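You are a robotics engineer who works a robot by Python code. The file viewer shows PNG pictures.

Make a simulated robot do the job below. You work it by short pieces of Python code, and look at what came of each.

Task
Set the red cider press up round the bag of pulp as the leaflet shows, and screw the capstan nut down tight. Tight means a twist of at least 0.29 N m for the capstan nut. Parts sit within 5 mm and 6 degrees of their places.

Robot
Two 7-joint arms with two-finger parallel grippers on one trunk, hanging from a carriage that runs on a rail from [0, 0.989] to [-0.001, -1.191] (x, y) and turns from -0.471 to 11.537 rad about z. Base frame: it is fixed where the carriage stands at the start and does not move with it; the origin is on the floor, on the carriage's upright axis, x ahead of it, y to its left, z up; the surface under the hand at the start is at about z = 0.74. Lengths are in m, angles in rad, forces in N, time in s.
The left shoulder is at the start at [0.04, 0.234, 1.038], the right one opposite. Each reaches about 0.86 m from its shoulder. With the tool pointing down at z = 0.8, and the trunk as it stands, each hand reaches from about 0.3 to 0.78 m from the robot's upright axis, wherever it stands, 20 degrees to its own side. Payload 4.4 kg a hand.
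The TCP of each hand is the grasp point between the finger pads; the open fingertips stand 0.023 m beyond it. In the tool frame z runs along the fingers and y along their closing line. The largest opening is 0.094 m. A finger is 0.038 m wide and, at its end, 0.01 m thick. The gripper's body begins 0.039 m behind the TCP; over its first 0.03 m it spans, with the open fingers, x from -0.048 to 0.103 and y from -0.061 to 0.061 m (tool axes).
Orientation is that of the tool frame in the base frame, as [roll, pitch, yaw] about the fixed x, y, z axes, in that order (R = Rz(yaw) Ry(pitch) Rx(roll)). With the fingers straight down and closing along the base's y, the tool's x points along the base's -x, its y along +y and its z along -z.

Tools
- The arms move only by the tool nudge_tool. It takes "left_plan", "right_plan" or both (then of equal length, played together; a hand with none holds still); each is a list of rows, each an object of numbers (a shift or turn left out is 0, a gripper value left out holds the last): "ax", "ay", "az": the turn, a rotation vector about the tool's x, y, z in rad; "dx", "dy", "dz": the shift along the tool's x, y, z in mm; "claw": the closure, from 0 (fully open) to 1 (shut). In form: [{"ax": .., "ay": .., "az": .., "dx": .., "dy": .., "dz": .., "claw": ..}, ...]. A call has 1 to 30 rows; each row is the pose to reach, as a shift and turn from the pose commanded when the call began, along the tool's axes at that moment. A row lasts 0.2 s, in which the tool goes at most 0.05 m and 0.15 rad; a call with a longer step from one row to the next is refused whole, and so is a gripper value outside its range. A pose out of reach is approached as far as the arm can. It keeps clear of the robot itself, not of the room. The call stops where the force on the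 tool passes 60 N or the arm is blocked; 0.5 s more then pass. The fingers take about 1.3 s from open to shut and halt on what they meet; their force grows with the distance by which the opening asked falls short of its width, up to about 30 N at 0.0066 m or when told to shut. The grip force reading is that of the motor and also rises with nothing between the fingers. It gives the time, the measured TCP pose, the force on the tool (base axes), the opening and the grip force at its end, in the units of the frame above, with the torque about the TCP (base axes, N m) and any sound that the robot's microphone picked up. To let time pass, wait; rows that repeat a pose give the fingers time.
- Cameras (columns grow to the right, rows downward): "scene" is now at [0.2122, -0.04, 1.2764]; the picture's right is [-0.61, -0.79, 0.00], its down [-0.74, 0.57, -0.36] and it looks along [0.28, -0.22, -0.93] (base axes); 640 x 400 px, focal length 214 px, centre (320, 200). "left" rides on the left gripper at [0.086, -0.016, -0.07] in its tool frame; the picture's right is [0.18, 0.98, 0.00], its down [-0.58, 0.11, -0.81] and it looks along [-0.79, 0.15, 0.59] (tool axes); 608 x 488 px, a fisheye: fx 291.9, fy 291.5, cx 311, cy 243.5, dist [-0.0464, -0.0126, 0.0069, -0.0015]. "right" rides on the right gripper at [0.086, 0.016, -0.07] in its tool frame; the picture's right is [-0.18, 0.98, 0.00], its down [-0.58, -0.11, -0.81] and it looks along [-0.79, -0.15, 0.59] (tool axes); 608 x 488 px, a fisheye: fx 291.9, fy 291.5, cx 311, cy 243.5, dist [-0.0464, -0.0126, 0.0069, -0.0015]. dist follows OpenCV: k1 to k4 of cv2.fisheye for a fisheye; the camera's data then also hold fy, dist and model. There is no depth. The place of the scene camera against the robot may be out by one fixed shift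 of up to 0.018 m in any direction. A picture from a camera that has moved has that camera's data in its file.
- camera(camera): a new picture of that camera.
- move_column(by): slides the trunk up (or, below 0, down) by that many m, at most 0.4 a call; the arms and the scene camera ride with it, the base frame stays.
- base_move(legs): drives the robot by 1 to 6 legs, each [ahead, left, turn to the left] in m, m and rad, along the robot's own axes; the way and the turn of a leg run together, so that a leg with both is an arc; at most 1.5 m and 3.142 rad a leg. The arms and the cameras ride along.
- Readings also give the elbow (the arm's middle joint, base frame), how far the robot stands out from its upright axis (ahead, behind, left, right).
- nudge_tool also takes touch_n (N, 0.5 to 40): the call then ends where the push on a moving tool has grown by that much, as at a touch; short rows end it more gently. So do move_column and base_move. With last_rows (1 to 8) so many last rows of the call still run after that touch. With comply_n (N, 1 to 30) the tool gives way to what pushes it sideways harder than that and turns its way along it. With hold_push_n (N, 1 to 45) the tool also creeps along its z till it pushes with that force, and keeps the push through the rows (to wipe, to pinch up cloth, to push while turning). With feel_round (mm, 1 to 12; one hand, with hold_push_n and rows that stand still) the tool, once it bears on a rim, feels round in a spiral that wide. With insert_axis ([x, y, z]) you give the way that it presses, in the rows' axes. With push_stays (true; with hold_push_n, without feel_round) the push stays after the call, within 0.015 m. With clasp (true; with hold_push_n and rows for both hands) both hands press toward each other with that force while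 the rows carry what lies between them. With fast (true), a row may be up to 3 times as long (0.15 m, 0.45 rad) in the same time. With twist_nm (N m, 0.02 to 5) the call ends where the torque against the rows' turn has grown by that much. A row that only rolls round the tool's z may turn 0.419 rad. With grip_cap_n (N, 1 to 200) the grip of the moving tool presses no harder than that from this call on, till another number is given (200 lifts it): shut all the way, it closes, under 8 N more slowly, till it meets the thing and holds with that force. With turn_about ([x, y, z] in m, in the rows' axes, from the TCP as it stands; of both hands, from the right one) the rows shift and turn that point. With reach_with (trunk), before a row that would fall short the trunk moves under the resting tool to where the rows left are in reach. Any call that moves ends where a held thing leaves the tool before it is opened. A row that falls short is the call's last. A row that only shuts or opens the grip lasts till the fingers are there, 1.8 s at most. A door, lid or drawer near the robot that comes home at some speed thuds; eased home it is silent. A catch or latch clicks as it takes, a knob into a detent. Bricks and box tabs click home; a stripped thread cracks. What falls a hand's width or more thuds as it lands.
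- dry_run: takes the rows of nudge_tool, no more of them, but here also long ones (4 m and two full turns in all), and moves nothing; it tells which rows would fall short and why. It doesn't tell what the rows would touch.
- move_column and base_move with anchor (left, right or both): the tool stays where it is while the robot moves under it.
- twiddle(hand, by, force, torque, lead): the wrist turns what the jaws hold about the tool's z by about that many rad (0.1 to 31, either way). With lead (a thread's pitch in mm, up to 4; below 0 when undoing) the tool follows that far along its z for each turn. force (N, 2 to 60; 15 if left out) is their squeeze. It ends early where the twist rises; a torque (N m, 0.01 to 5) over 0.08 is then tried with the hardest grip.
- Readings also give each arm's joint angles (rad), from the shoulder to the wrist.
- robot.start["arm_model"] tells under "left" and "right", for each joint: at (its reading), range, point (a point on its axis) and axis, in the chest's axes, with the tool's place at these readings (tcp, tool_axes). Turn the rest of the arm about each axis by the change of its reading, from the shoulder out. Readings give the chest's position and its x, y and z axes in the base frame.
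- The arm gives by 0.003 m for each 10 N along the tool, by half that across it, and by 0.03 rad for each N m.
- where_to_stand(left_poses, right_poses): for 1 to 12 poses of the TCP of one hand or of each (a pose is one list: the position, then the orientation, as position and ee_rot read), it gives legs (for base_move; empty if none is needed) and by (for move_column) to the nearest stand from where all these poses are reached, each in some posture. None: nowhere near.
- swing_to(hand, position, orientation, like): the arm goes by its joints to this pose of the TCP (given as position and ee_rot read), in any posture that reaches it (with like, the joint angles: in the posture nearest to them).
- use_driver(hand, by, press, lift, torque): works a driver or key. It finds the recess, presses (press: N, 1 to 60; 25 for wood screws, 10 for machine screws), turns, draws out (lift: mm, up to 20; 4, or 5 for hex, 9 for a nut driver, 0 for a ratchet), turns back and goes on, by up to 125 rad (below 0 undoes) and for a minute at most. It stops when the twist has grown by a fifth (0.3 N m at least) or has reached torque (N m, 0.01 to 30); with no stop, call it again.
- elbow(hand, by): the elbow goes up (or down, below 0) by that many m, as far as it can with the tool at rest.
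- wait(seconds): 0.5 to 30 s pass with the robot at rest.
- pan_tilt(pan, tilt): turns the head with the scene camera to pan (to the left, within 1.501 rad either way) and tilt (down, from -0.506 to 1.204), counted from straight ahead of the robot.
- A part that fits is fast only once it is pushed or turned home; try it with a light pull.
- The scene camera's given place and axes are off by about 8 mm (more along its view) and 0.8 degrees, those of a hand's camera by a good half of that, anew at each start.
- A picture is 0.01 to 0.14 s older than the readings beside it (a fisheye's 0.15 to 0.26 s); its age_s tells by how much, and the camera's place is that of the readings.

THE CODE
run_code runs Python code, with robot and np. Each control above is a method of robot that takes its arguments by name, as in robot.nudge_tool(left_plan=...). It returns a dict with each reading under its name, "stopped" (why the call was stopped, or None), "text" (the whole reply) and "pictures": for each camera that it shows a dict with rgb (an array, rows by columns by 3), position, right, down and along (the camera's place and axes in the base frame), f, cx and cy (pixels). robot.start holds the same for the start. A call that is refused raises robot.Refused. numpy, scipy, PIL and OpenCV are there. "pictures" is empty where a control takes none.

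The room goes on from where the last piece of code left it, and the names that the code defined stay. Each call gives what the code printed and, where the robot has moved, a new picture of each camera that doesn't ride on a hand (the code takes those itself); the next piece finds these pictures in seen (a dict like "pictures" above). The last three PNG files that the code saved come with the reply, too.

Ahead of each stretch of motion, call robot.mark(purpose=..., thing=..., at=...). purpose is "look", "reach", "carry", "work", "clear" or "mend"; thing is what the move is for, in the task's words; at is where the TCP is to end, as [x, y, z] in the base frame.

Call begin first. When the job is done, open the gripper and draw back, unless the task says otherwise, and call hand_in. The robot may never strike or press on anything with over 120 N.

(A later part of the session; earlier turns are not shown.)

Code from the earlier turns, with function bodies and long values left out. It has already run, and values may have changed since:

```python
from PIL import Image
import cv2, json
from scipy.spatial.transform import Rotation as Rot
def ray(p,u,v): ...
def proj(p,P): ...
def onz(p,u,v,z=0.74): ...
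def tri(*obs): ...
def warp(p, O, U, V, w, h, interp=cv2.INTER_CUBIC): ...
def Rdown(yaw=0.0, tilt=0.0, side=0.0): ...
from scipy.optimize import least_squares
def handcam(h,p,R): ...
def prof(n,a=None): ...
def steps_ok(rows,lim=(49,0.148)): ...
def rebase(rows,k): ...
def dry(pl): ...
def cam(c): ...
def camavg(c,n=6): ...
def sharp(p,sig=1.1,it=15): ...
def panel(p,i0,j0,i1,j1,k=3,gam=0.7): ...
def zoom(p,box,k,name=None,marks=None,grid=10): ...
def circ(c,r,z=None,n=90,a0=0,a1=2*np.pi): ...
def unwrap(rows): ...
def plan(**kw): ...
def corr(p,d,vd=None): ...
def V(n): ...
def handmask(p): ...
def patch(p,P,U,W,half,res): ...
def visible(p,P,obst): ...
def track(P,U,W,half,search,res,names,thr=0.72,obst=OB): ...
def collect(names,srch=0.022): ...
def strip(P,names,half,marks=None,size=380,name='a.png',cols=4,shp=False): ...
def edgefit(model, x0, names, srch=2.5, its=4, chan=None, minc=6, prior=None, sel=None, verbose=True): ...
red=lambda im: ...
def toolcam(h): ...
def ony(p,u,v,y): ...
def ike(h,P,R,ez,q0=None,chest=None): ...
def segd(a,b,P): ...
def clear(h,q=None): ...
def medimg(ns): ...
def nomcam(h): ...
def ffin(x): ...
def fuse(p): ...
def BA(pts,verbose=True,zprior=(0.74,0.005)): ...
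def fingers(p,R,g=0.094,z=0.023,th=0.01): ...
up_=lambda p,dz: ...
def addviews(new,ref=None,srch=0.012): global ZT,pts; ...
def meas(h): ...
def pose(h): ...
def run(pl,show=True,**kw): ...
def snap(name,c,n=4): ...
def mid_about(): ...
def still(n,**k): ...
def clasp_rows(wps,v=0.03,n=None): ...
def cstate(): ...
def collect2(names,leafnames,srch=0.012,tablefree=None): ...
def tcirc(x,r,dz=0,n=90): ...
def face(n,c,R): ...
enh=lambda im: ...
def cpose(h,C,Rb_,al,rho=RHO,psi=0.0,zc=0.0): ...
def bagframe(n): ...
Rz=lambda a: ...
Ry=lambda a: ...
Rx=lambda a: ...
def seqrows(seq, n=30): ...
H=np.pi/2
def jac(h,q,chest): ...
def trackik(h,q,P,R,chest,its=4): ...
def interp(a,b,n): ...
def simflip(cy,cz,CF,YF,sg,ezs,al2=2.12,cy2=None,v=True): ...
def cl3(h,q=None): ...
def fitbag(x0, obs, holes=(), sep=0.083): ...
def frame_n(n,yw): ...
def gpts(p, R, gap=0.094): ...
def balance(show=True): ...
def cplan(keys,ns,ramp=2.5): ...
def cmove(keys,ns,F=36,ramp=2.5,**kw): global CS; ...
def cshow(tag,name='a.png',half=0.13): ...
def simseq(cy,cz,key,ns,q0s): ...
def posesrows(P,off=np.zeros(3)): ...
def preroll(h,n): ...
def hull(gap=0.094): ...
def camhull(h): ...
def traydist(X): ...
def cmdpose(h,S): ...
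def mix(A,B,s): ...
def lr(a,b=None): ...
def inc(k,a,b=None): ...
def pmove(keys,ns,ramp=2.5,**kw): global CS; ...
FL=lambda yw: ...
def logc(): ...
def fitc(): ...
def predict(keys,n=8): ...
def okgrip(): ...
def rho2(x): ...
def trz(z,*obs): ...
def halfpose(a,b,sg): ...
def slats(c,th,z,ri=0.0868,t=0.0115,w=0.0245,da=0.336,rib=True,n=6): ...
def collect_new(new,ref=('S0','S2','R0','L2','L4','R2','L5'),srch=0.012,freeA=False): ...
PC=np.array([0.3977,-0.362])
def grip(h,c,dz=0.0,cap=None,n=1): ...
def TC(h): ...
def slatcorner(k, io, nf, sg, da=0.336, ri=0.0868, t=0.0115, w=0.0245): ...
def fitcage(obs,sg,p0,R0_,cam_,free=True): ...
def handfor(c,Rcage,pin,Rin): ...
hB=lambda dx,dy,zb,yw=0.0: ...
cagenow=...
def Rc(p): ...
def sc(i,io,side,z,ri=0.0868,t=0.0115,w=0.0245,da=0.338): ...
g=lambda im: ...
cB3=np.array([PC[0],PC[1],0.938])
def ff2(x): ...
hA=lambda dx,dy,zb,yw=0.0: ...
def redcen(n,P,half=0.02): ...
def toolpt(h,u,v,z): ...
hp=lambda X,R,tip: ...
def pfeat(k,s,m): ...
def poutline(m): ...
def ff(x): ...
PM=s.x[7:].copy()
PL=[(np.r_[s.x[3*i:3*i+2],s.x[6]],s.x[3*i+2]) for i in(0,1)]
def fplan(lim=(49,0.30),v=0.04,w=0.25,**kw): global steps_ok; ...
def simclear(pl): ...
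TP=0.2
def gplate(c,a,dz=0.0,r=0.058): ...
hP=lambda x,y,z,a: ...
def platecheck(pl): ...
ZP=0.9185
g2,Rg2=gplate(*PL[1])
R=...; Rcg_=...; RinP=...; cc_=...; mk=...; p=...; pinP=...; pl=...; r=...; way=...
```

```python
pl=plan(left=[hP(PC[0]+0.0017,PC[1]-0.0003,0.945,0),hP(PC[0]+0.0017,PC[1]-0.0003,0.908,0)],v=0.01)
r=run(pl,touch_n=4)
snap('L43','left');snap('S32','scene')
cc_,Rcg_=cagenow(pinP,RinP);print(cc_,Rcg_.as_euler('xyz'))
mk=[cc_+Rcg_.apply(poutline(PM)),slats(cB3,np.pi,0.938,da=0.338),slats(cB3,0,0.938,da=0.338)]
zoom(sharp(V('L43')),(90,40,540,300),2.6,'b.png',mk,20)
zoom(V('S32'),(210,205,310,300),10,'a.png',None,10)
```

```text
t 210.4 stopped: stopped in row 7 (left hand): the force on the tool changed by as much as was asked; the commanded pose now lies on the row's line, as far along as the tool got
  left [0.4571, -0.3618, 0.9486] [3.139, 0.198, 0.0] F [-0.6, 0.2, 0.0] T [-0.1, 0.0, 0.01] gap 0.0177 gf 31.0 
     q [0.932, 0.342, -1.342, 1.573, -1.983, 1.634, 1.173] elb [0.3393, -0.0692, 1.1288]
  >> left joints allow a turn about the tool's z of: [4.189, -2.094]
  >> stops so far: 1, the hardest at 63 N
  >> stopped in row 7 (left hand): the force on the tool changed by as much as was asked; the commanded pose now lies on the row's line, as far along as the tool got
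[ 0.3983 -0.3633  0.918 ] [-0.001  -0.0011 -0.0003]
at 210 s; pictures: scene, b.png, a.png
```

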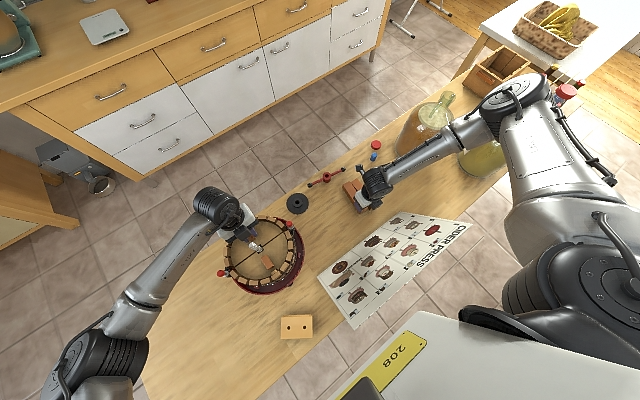

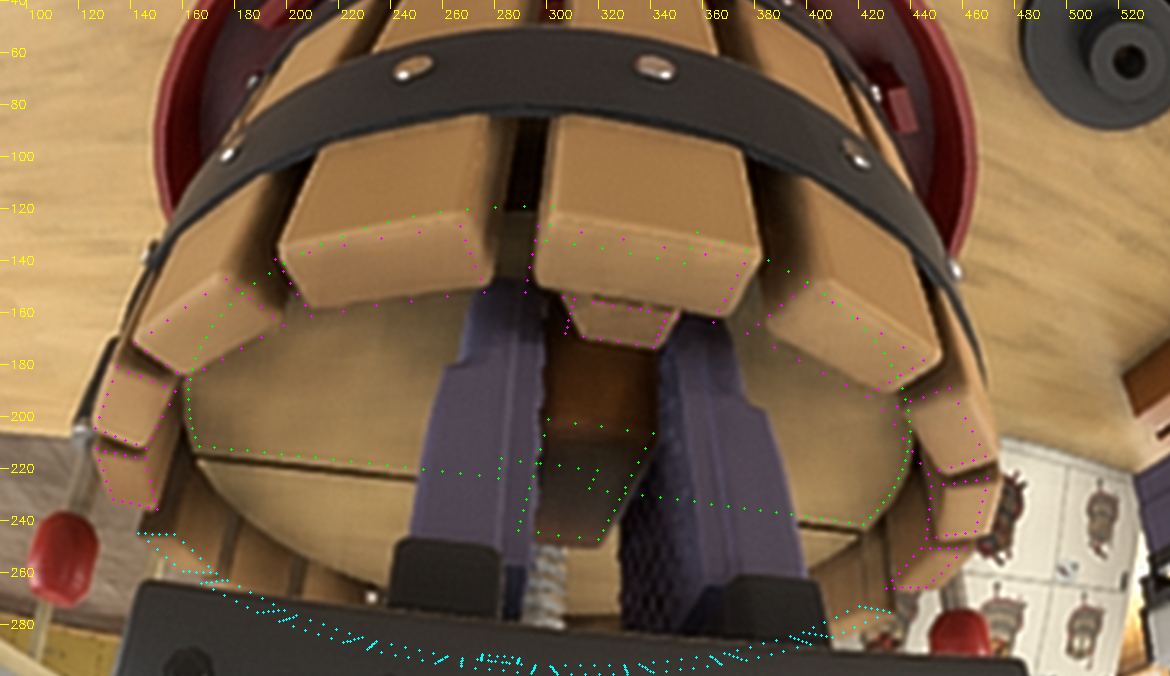

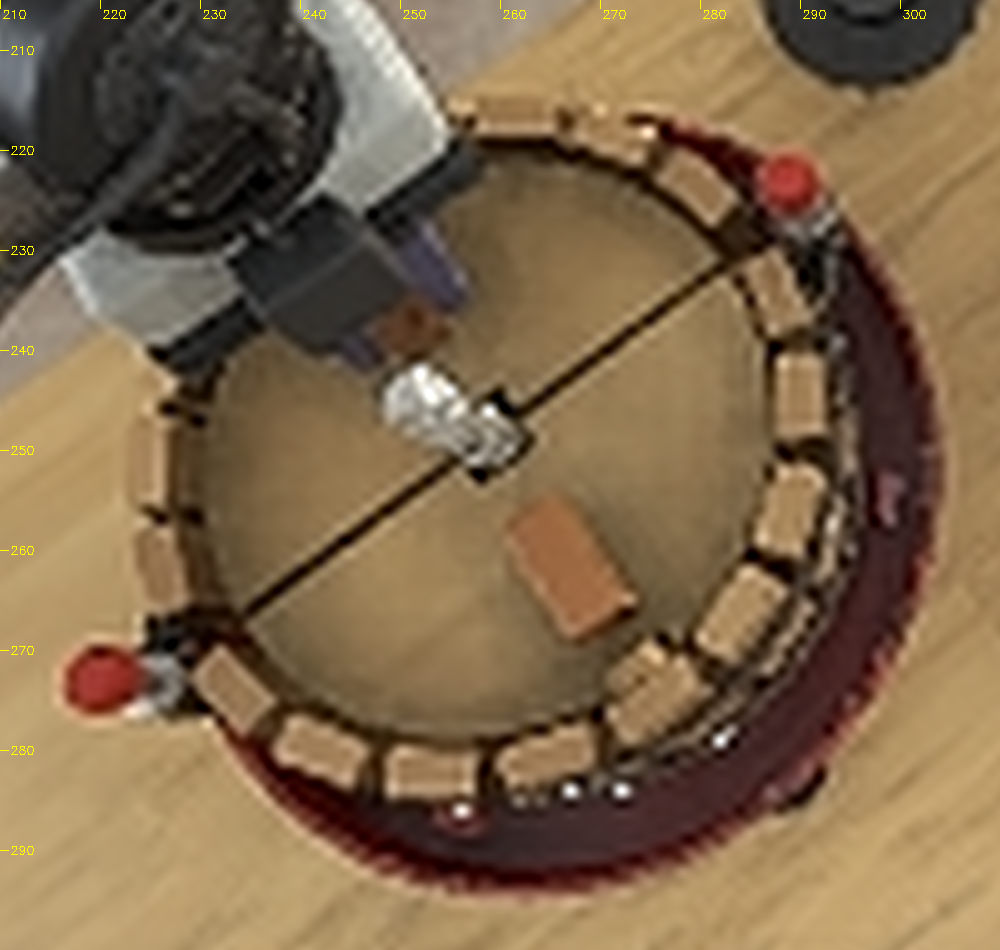

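```python
p,R=pose('left')
pk=(np.array([0.405,-0.14,1.06]),Rdown(-H,0.5))
way=[(p+[0.002,0,0.05],R),(np.array([0.46,-0.27,1.045]),Rdown(-2.6,0.3)),pk]
pl=plan(left=way,v=0.035,claw={'left':0.0},clawspan=(0.35,0.9));simclear(pl)
if dry(pl):
    robot.mark(purpose='clear',thing='second half plate',at=list(pk[0]))
    grip('left',0.70)
    pl=plan(left=way,v=0.035,claw={'left':0.0},clawspan=(0.35,0.9))
    r=run(pl)
    snap('L44','left');snap('S33','scene')
    Image.fromarray(cv2.resize(sharp(V('L44'))['rgb'],None,fx=1.7,fy=1.7,interpolation=cv2.INTER_LANCZOS4)).save('a.png')
zoom(sharp(V('R32')),(235,0,435,180),5,'b.png',None,10)
zoom(sharp(V('R30')),(495,0,565,95),10,'c.png',None,10)
```

```text
left clear [0.147 0.42  0.796] err 0.0 q [ 0.57  1.09 -0.78  2.1  -1.64  1.28  2.35] elbow [0.161 0.155 1.19 ]
15 rows: every row is in reach
t 211.2 stopped: None
  left [0.4571, -0.3618, 0.9485] [3.139, 0.198, 0.0] F [0.7, -0.6, -0.3] T [0.01, -0.02, -0.02] gap 0.0286 gf 0.0 
     q [0.932, 0.34, -1.344, 1.571, -1.983, 1.634, 1.173] elb [0.3393, -0.0692, 1.1288]
  >> left joints allow a turn about the tool's z of: [4.189, -2.094]
  >> stops so far: 1, the hardest at 63 N
t 214.6 stopped: None
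  left [0.4038, -0.1384, 1.061] [3.141, 0.501, 1.57] F [1.2, -0.8, -0.2] T [-0.01, 0.0, -0.03] gap 0.0939 gf 0.0 
     q [0.578, 1.114, -0.794, 2.107, -1.628, 1.265, 2.346] elb [0.1631, 0.156, 1.1966]
  >> left joints allow a turn about the tool's z of: [5.236, -0.524]
  >> stops so far: 1, the hardest at 63 N
at 215 s; pictures: scene, a.png, b.png, c.png
```

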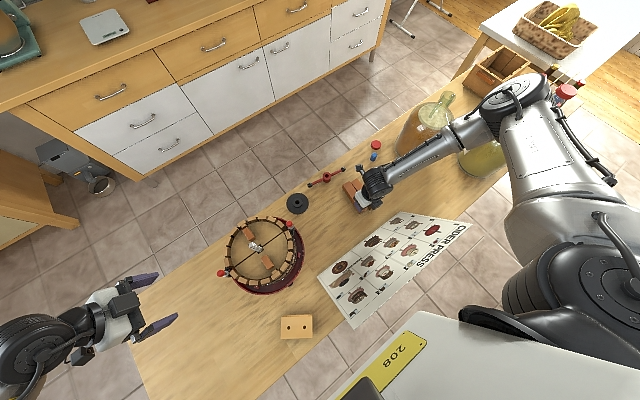

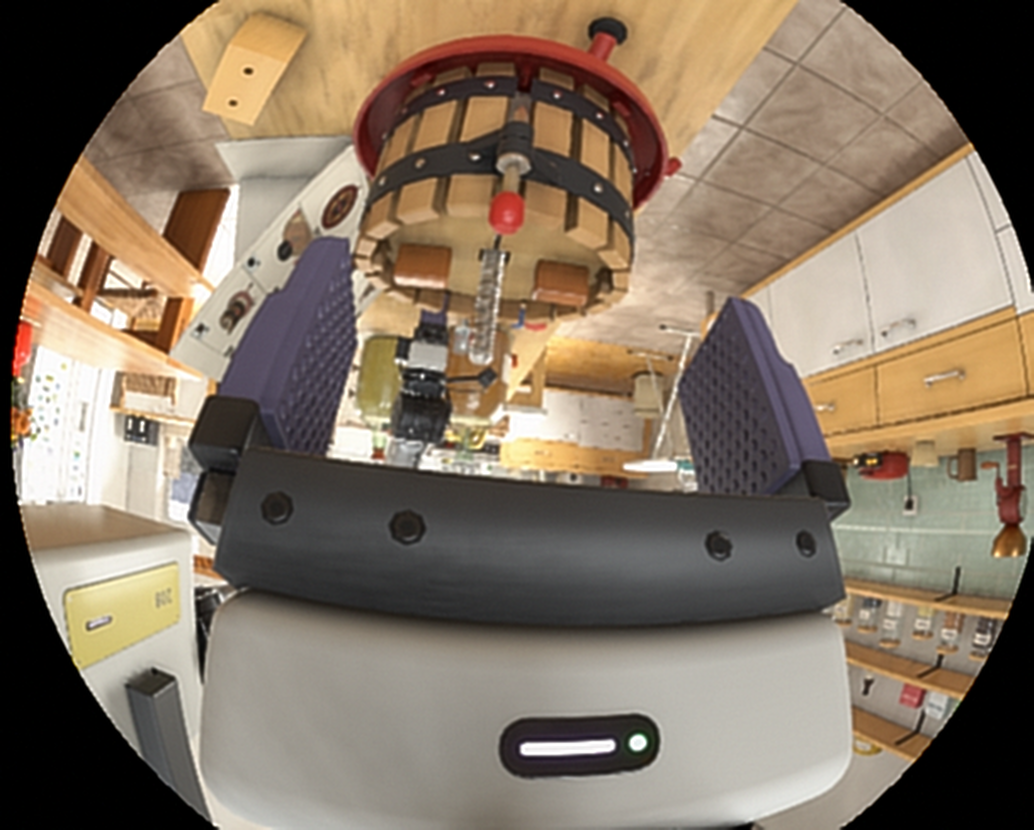

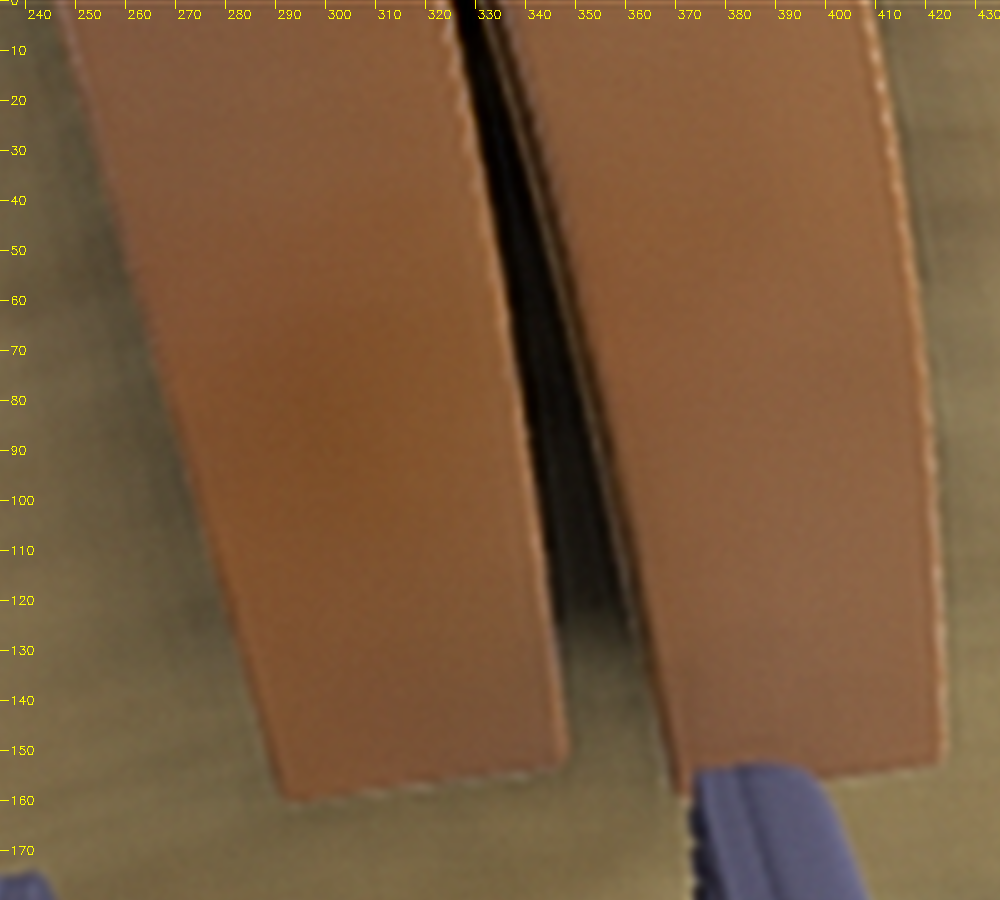

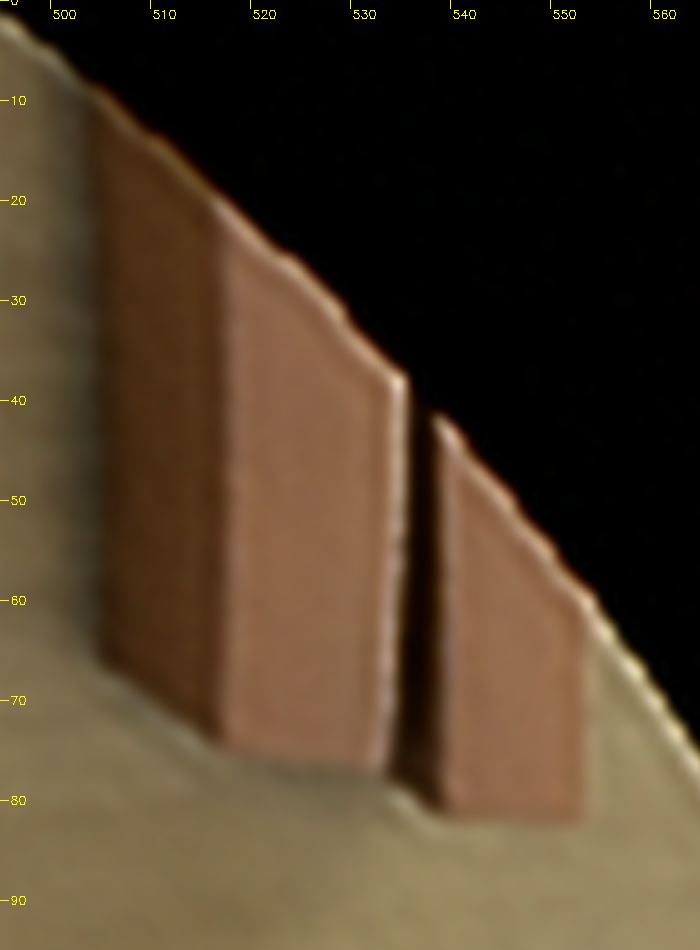

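```python
ob=[(0,'R32',-1,1,0,291.3,160.5),(0,'R32',-1,-1,0,349,153.5),(1,'R32',-1,1,0,370,159),(1,'R32',-1,-1,0,424.3,153),
(0,'R30',-1,1,0,517,75),(0,'R30',-1,1,1,505,66.3),(0,'R30',-1,-1,0,534,77.8),(1,'R30',-1,1,0,539,82),(1,'R30',-1,-1,0,553.3,82.7),
(0,'S26',1,1,0,342.7,184.2),(0,'S26',1,-1,0,348.9,180.4),(0,'S26',-1,1,0,360,211),(0,'S26',-1,-1,0,367.5,207),(1,'S26',1,1,0,350.5,181.8),(1,'S26',1,-1,0,356.6,177.6),(1,'S26',-1,1,0,371,208),(1,'S26',-1,-1,0,377.6,202.5),(0,'S26',-1,1,1,359,213.7),(0,'S26',1,1,1,341.4,186.8)]
ed=[(0,'R32',1,248.5,5),(0,'R32',1,265,70),(0,'R32',-1,326.5,5),(0,'R32',-1,337.5,70),(1,'R32',1,337,5),(1,'R32',1,353,70),(1,'R32',-1,410,5),(1,'R32',-1,420,70)]
def ff(x):
    L,W,zt,hb=x[6:];o=[]
    for i,n,sx,sy,b,u,v in ob:
        X=np.r_[x[3*i:3*i+2],zt-b*hb]+Rz(x[3*i+2]).apply([sx*L/2,sy*W/2,0]);o+=list((proj(V(n),X)-[u,v])/(0.5 if n[0]=='S' else 1))
    for i,n,sy,u,v in ed:
        X=Rz(-x[3*i+2]).apply(onz(V(n),u,v,zt)-np.r_[x[3*i:3*i+2],zt]);o.append((X[1]-sy*W/2)/0.0006)
    return np.array(o)
s=least_squares(ff,[0.385,-0.76,-0.13,0.373,-0.8,-0.06,0.135,0.033,0.771,0.03],x_scale=0.001,loss='soft_l1');print(s.x.round(4),s.fun.round(1));print(np.sqrt(np.diag(np.linalg.inv(s.jac.T@s.jac))).round(4))
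BL,BW,BZ,BH=s.x[6:];BK=[(np.r_[s.x[3*i:3*i+2],BZ],s.x[3*i+2]) for i in(0,1)]
# leaflet top view: rectify on the sheet's plane
upn_=np.array([0.075-0.234,0,1.006-0.742]);upn_/=np.linalg.norm(upn_);nl=np.cross([0,1,0],upn_)
def onsheet(p,u,v):
    d=ray(p,u,v);o=np.array(p['position']);return o+d*((np.array([0.234,0,0.742])-o)@nl)/(d@nl)
cF=onsheet(V('R30'),402.5,169);print(cF)
ims=[]
for n in('R30','R31','R27','R23','L42'):
    p_=V(n);print(n,np.linalg.norm(cF-p_['position']).round(3),proj(p_,cF).round())
    r_=0.0002;ims.append(warp(sharp(p_),cF-np.array([0,r_*200,0])+upn_*r_*200,[0,r_,0],-upn_*r_,400,400,cv2.INTER_LANCZOS4))
Image.fromarray((255*(np.vstack([np.hstack(ims[:3]),np.hstack(ims[3:]+[ims[0]*0])])/255.)**0.6).astype(np.uint8)).save('a.png')
```

```text
[ 0.3848 -0.7596 -0.1472  0.3737 -0.798  -0.0639  0.1345  0.0332  0.7727  0.031 ] [ 0.1  0.2 -0.2 -0.1  0.2  1.2 -0.1 -0.2 -0.2 -0.4  0.2 -0.1 -0.4 -1.  -0.2 -0.5  0.  -0.3 -0.6 -0.5  0.7 -0.   0.7  0.5 -0.1  0.6 -0.3 -0.3  0.3 -0.  -0.1
 -1.5 -0.3  0.6 -0.  -0.2  0.5  0.6 -0.6  0.8 -0.1  0.2 -0.4  0.1  0.4 -0. ]
[0.0006 0.0003 0.0059 0.0007 0.0003 0.0061 0.0014 0.0004 0.0008 0.0022]
[ 0.2085 -0.5339  0.7843]
R30 0.415 [403. 169.]
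R31 0.37 [413. 197.]
R27 0.339 [489.  58.]
R23 0.337 [491.  56.]
L42 0.473 [396. 198.]
at 215 s; pictures: a.png
```

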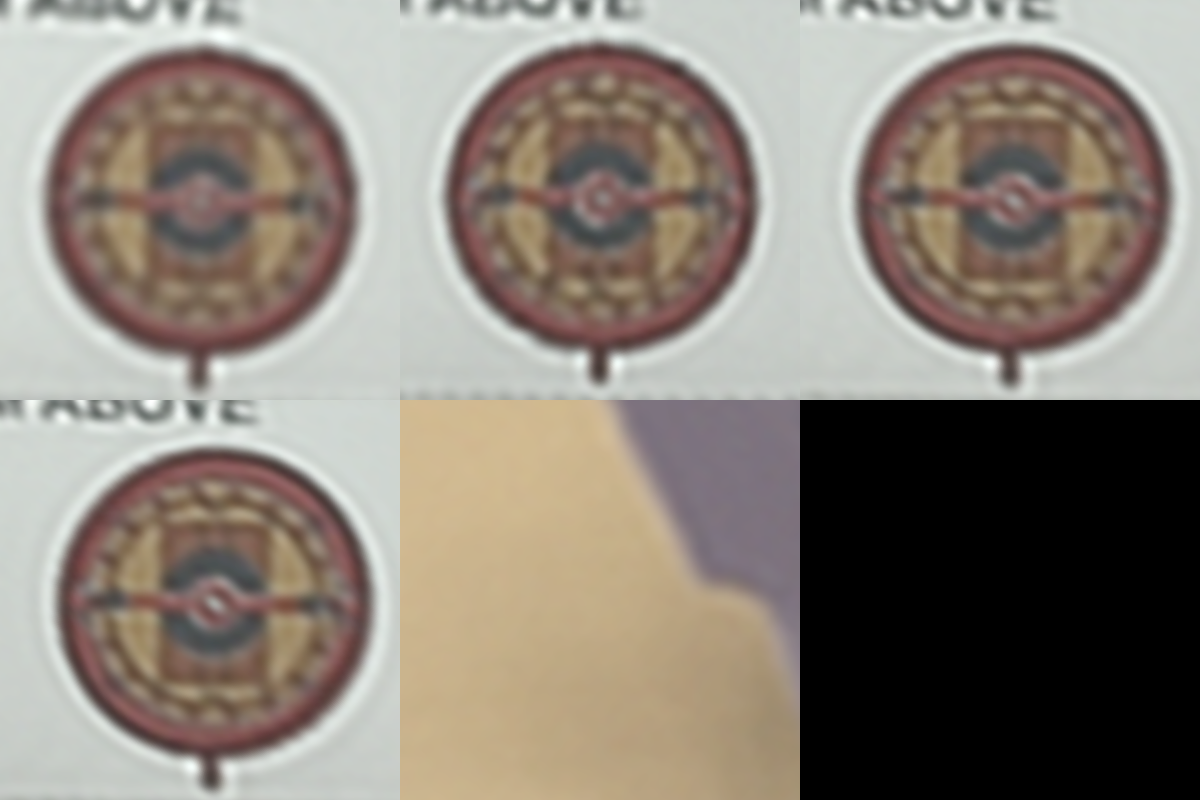

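```python
c1,a1=BK[0]
RB=Rdown(np.pi+a1)
B1=lambda x,y,depth:(c1+Rz(a1).apply([x,y,0.023-depth]),RB)
pl=plan(right=[B1(-0.0885,0,-0.015),B1(-0.0885,0,0.012)],v=0.02,claw={'right':0.745},clawspan=(0,0.4))
print(len(pl['right_plan']))
robot.mark(purpose='reach',thing='blocks',at=list(B1(-0.0885,0,0.012)[0]))
r=run(pl,touch_n=5)
snap('R33','right')
def boxpts(c,a,z=0):
    C=np.array([[-1,-1],[1,-1],[1,1],[-1,1],[-1,-1]])*[BL/2,BW/2];X=np.vstack([np.linspace(p_,q_,int(np.linalg.norm(p_-q_)/0.004)+1) for p_,q_ in zip(C[:-1],C[1:])])
    return np.array(c)+Rz(a).apply(np.c_[X,np.full(len(X),z)])
zoom(sharp(V('R33')),(200,40,460,260),4,'a.png',[boxpts(*b) for b in BK],20)
```

```text
5
t 217.9 stopped: None
  right [0.2989, -0.7432, 0.7843] [-3.137, -0.008, -0.144] F [0.3, 0.1, -0.5] T [-0.01, -0.01, 0.0] gap 0.0237 gf 0.0 
     q [1.018, 0.976, -2.169, 1.81, 0.747, -0.726, -1.672] elb [0.2255, -0.9323, 1.2043]
  >> right joints allow a turn about the tool's z of: [6.283, -1.571]
  >> stops so far: 1, the hardest at 63 N
at 218 s; pictures: scene, a.png
```

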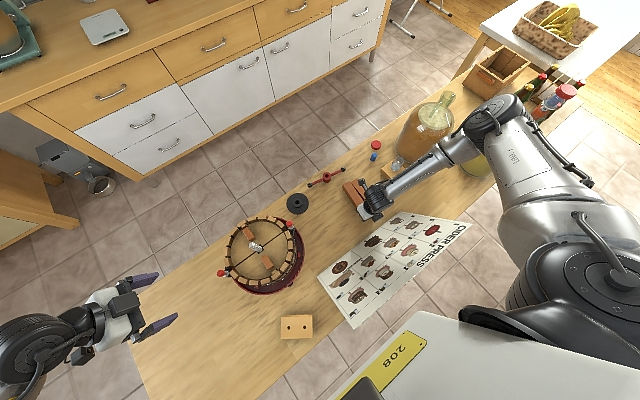

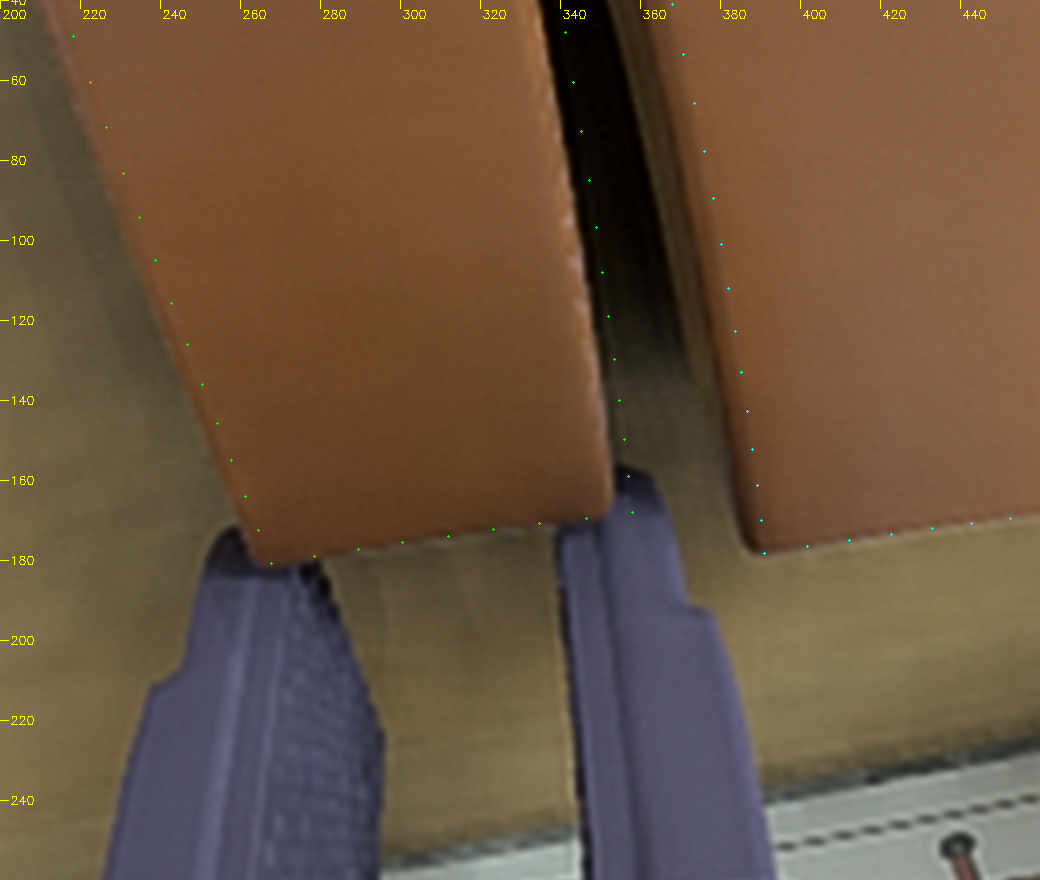

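```python
robot.mark(purpose='work',thing='blocks (part them to make room for a finger)',at=list(pose('right')[0]))
r=grip('right',0.28)
snap('R34','right');snap('S34','scene')
zoom(sharp(V('R34')),(160,0,520,260),3,'a.png',[boxpts(*b) for b in BK],20)
zoom(V('S34'),(330,165,390,225),12,'b.png',[boxpts(*b) for b in BK],10)
```

```text
t 219.1 stopped: None
  right [0.2986, -0.7434, 0.7843] [-3.137, -0.008, -0.144] F [0.5, -0.5, 0.2] T [-0.03, -0.02, 0.0] gap 0.0672 gf 0.0 
     q [1.018, 0.976, -2.169, 1.81, 0.747, -0.726, -1.672] elb [0.2243, -0.9327, 1.2008]
  >> right joints allow a turn about the tool's z of: [6.283, -1.571]
  >> stops so far: 1, the hardest at 63 N
at 219 s; pictures: scene, a.png, b.png
```

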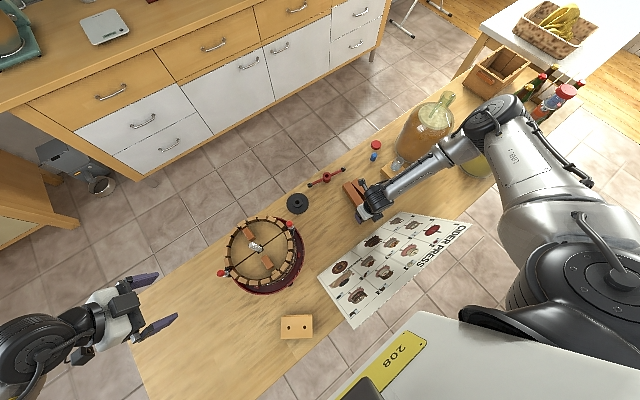

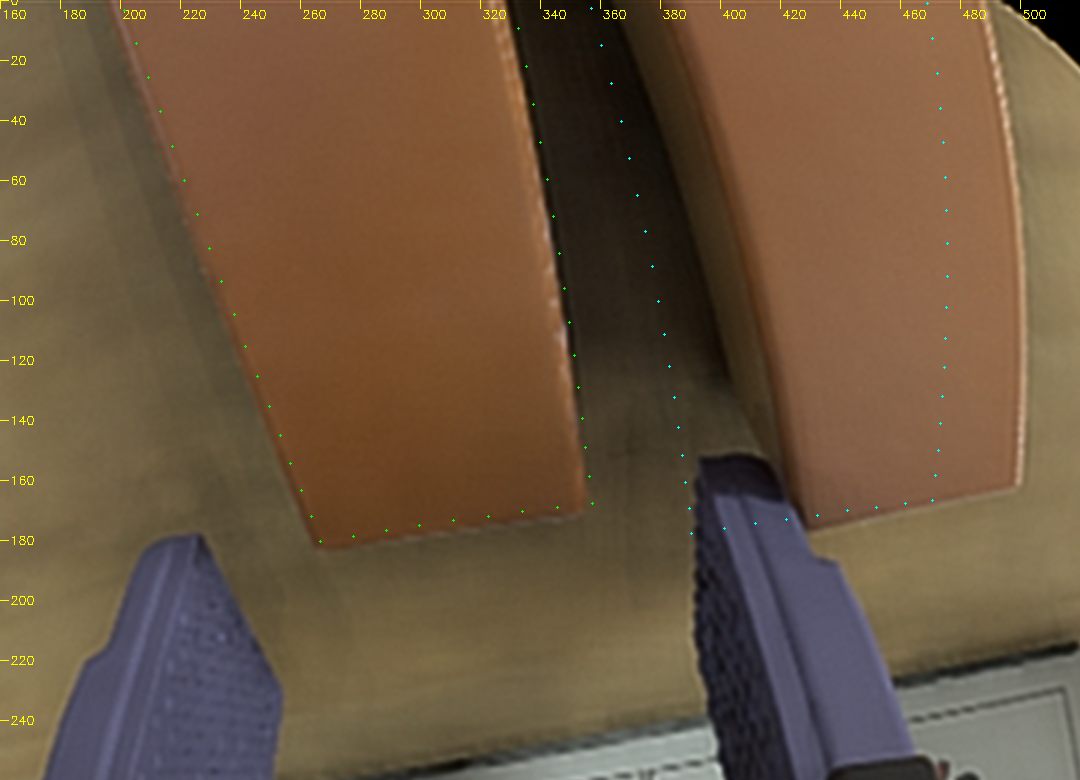

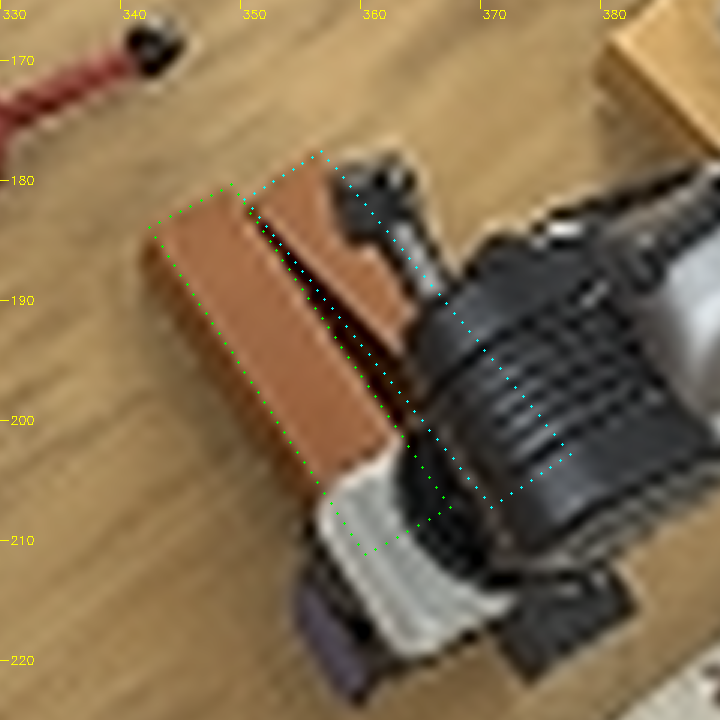

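```python
robot.mark(purpose='reach',thing='first block',at=list(B1(-0.041,0.001,0.009)[0]))
pl=plan(right=[B1(-0.041,0.001,0.0092)],v=0.012,claw={'right':0.555},clawspan=(0,0.2))
r=run(pl,touch_n=5)
if not r['stopped']:
    r=grip('right',1.0)
    snap('R35','right')
    zoom(sharp(V('R35')),(130,0,490,290),3,'a.png',[boxpts(*BK[0])],20)
```

```text
t 221.6 stopped: None
  right [0.3446, -0.7523, 0.7851] [3.14, 0.002, -0.148] F [0.0, 0.3, 0.0] T [-0.06, 0.0, 0.0] gap 0.0421 gf 0.0 
     q [1.065, 0.935, -2.143, 1.698, 0.937, -0.712, -1.838] elb [0.2436, -0.9255, 1.2037]
  >> right joints allow a turn about the tool's z of: [6.283, -1.396]
  >> stops so far: 1, the hardest at 63 N
t 222.5 stopped: None
  right [0.3442, -0.7525, 0.785] [3.14, 0.002, -0.148] F [-0.3, 0.4, 0.3] T [0.0, 0.01, -0.01] gap 0.0336 gf 30.0 
     q [1.065, 0.935, -2.143, 1.698, 0.939, -0.71, -1.84] elb [0.2419, -0.9252, 1.2057]
  >> right joints allow a turn about the tool's z of: [6.283, -1.396]
  >> stops so far: 1, the hardest at 63 N
at 223 s; pictures: scene, a.png
```

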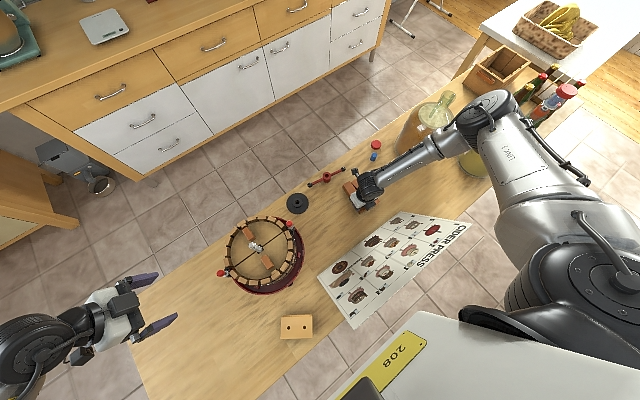

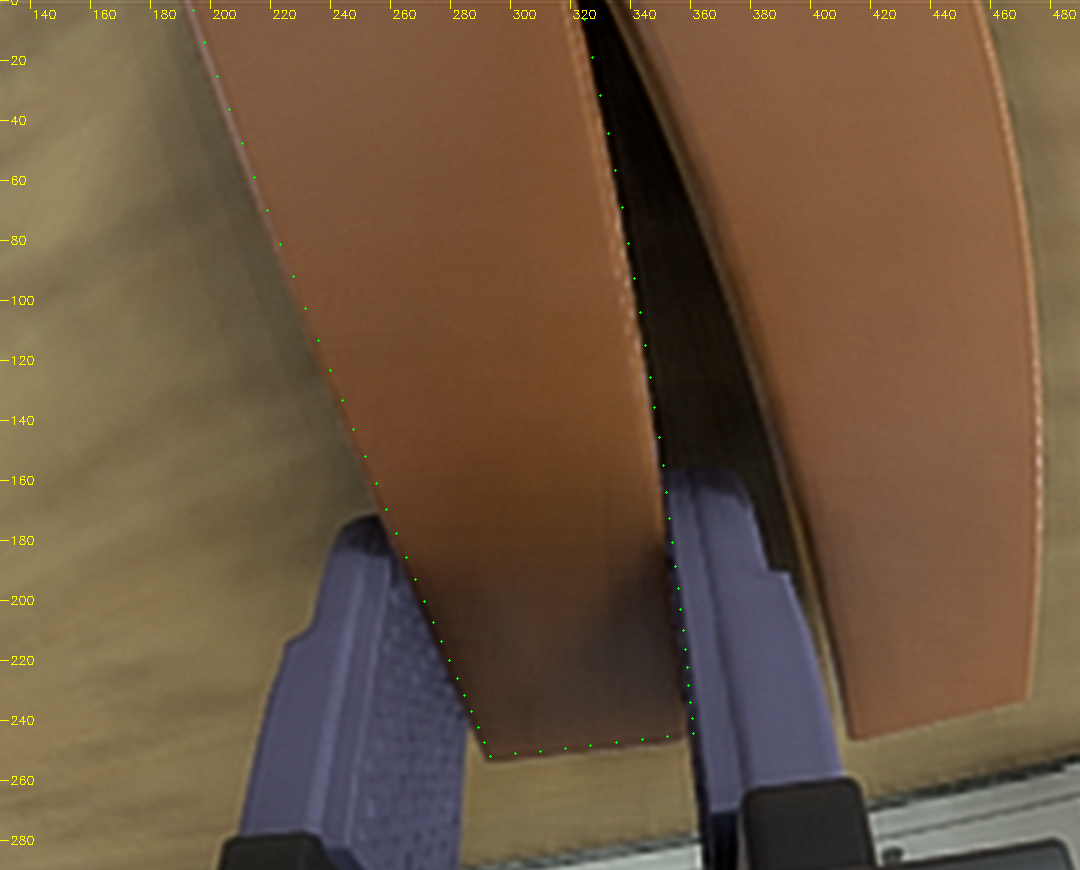

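```python
p,R=pose('right')
pinK=R.inv().apply(BK[0][0]-p);pinK[1]=0;RinK=Rdown(np.pi).inv();print(pinK,p)
robot.mark(purpose='carry',thing='first block',at=[PC[0]-0.041,PC[1]+0.028,0.97])
r=run(plan(right=[(p+[0,0.003,0.04],R)],v=0.02))
snap('R36','right')
cc_,Rcg_=cagenow(pinK,RinK,'right')
bp=lambda c,R,z=0:c+R.apply(boxpts([0,0,0],0,z))
zoom(sharp(V('R36')),(130,0,490,290),3,'a.png',[bp(cc_,Rcg_)],20)
print(np.abs(V('R36')['rgb'].astype(float)-V('R35')['rgb'])[0:250,230:320].mean())
```

```text
[0.041  0.     0.0131] [ 0.3444 -0.7526  0.7859]
t 223.8 stopped: None
  right [0.3443, -0.7506, 0.8235] [3.14, 0.004, -0.148] F [0.5, 0.6, -0.9] T [-0.02, 0.07, -0.01] gap 0.0336 gf 29.8 
     q [1.136, 1.002, -2.136, 1.819, 0.953, -0.791, -1.843] elb [0.2358, -0.9387, 1.2292]
  >> right joints allow a turn about the tool's z of: [5.236, -1.396]
  >> stops so far: 1, the hardest at 63 N
4.681851851851852
at 224 s; pictures: scene, a.png
```

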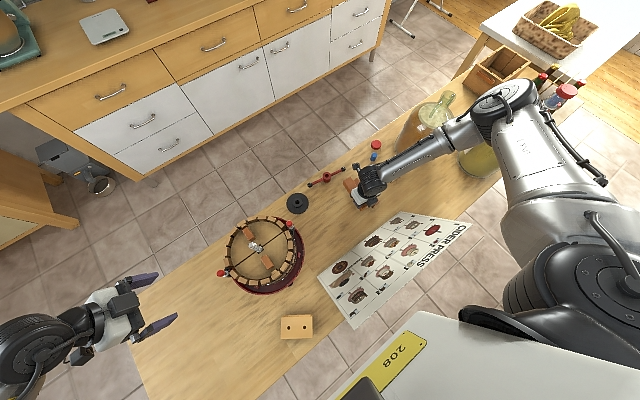

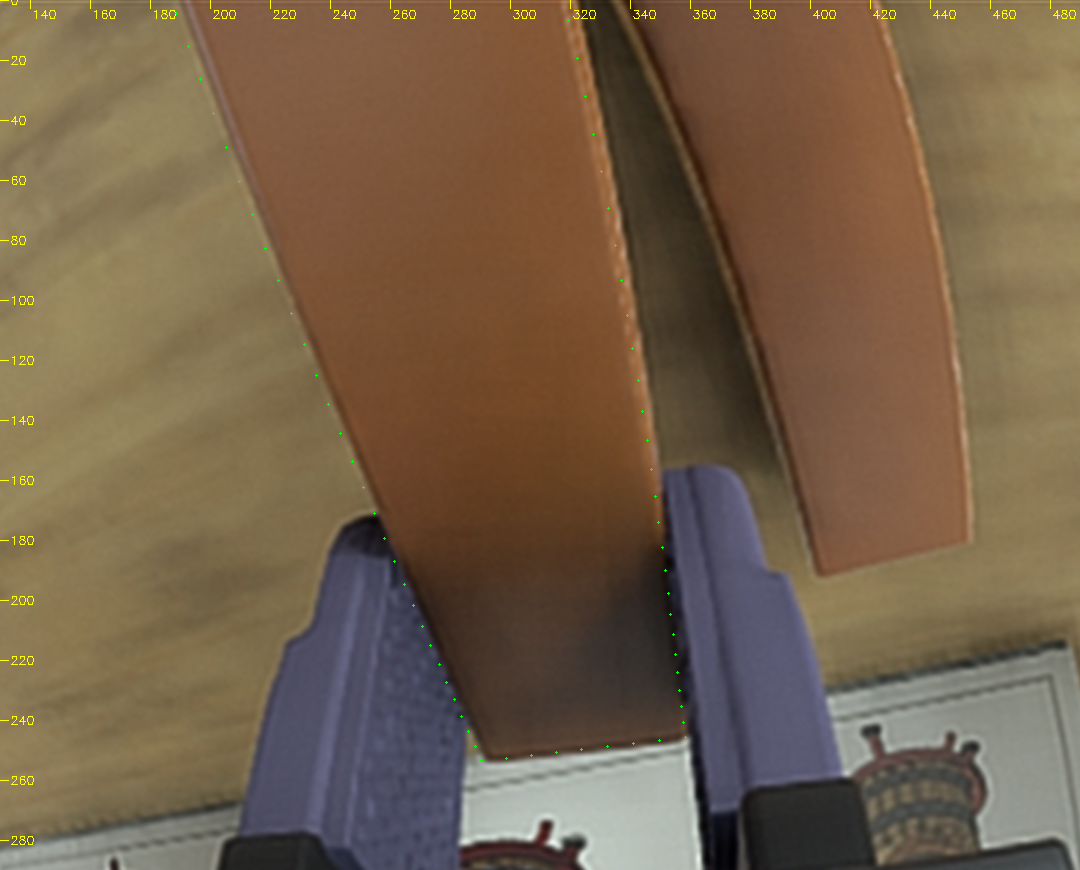

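```python
YK=0.0285
hK=lambda x,y,z,a=0.0:handfor([x,y,z],Rz(a),pinK,RinK)
way=[hK(0.388,-0.68,0.94,-0.1),hK(0.393,-0.52,1.05,-0.03),hK(PC[0],PC[1]+0.0,1.058),hK(PC[0],PC[1]+0.033,1.04),hK(PC[0],PC[1]+0.0295,0.982)]
pl=plan(right=way,v=0.03);simclear(pl)
p0,R0=pose('right');res=[]
for b in pl['right_plan']:
    P=p0+R0.apply(np.array([b['dx'],b['dy'],b['dz']])/1000);R=R0*Rot.from_rotvec([b['ax'],b['ay'],b['az']])
    X=np.vstack([bp(P+R.apply(pinK),R*RinK,-0.034)+[0,dy,0]*np.array([0,1,0]) for dy in(0,)]);c_=P+R.apply(pinK)
    res.append([c_[1]-PC[1],X[:,2].min()])
print(np.array(res).T.round(3))
if dry(pl):
    r=run(pl)
    snap('R37','right');snap('L45','left');snap('S35','scene')
    cc_,Rcg_=cagenow(pinK,RinK,'right');print(cc_-np.r_[PC[:2],0],Rcg_.as_euler('xyz'))
    pls=[np.r_[PC[:2],ZP]+Rz(a_).apply(poutline(PM)) for a_ in(0,np.pi)]
    mk=[bp(cc_,Rcg_),np.vstack(pls),np.vstack([slats(cB3,a_,0.938,da=0.338) for a_ in(0,np.pi)])]
    zoom(sharp(V('R37')),(130,0,560,290),2.7,'a.png',mk,20)
    zoom(sharp(V('L45')),(200,90,400,260),5,'b.png',[bp(cc_,Rcg_),bp(cc_,Rcg_,-0.0335)],20)
    zoom(V('S35'),(210,205,310,300),10,'c.png',mk[:1],10)
```

```text
right clear [0.165 0.226 0.311] err 0.0 q [ 1.35  0.1  -1.88  1.84  1.26 -1.32 -1.32] elbow [ 0.405 -0.643  1.248]
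[[-0.39  -0.381 -0.366 -0.35  -0.332 -0.313 -0.291 -0.266 -0.24  -0.212 -0.184 -0.155 -0.125 -0.093 -0.061 -0.029  0.001  0.032  0.033  0.031  0.029]
 [ 0.787  0.809  0.838  0.865  0.889  0.912  0.935  0.958  0.979  0.997  1.01   1.016  1.019  1.021  1.023  1.024  1.024  1.009  0.985  0.961  0.948]]
21 rows: every row is in reach
t 228.5 stopped: None
  right [0.3592, -0.3322, 0.9953] [3.141, 0.0, 0.0] F [-0.5, 0.4, -1.7] T [0.02, 0.04, -0.01] gap 0.0336 gf 30.1 
     q [1.34, 0.096, -1.871, 1.831, 1.257, -1.328, -1.339] elb [0.4005, -0.6448, 1.2456]
  >> right joints allow a turn about the tool's z of: [4.712, -1.745]
  >> stops so far: 1, the hardest at 63 N
[0.0009 0.0293 0.982 ] [-0.0004 -0.0004  0.0003]
at 228 s; pictures: scene, a.png, b.png, c.png
```

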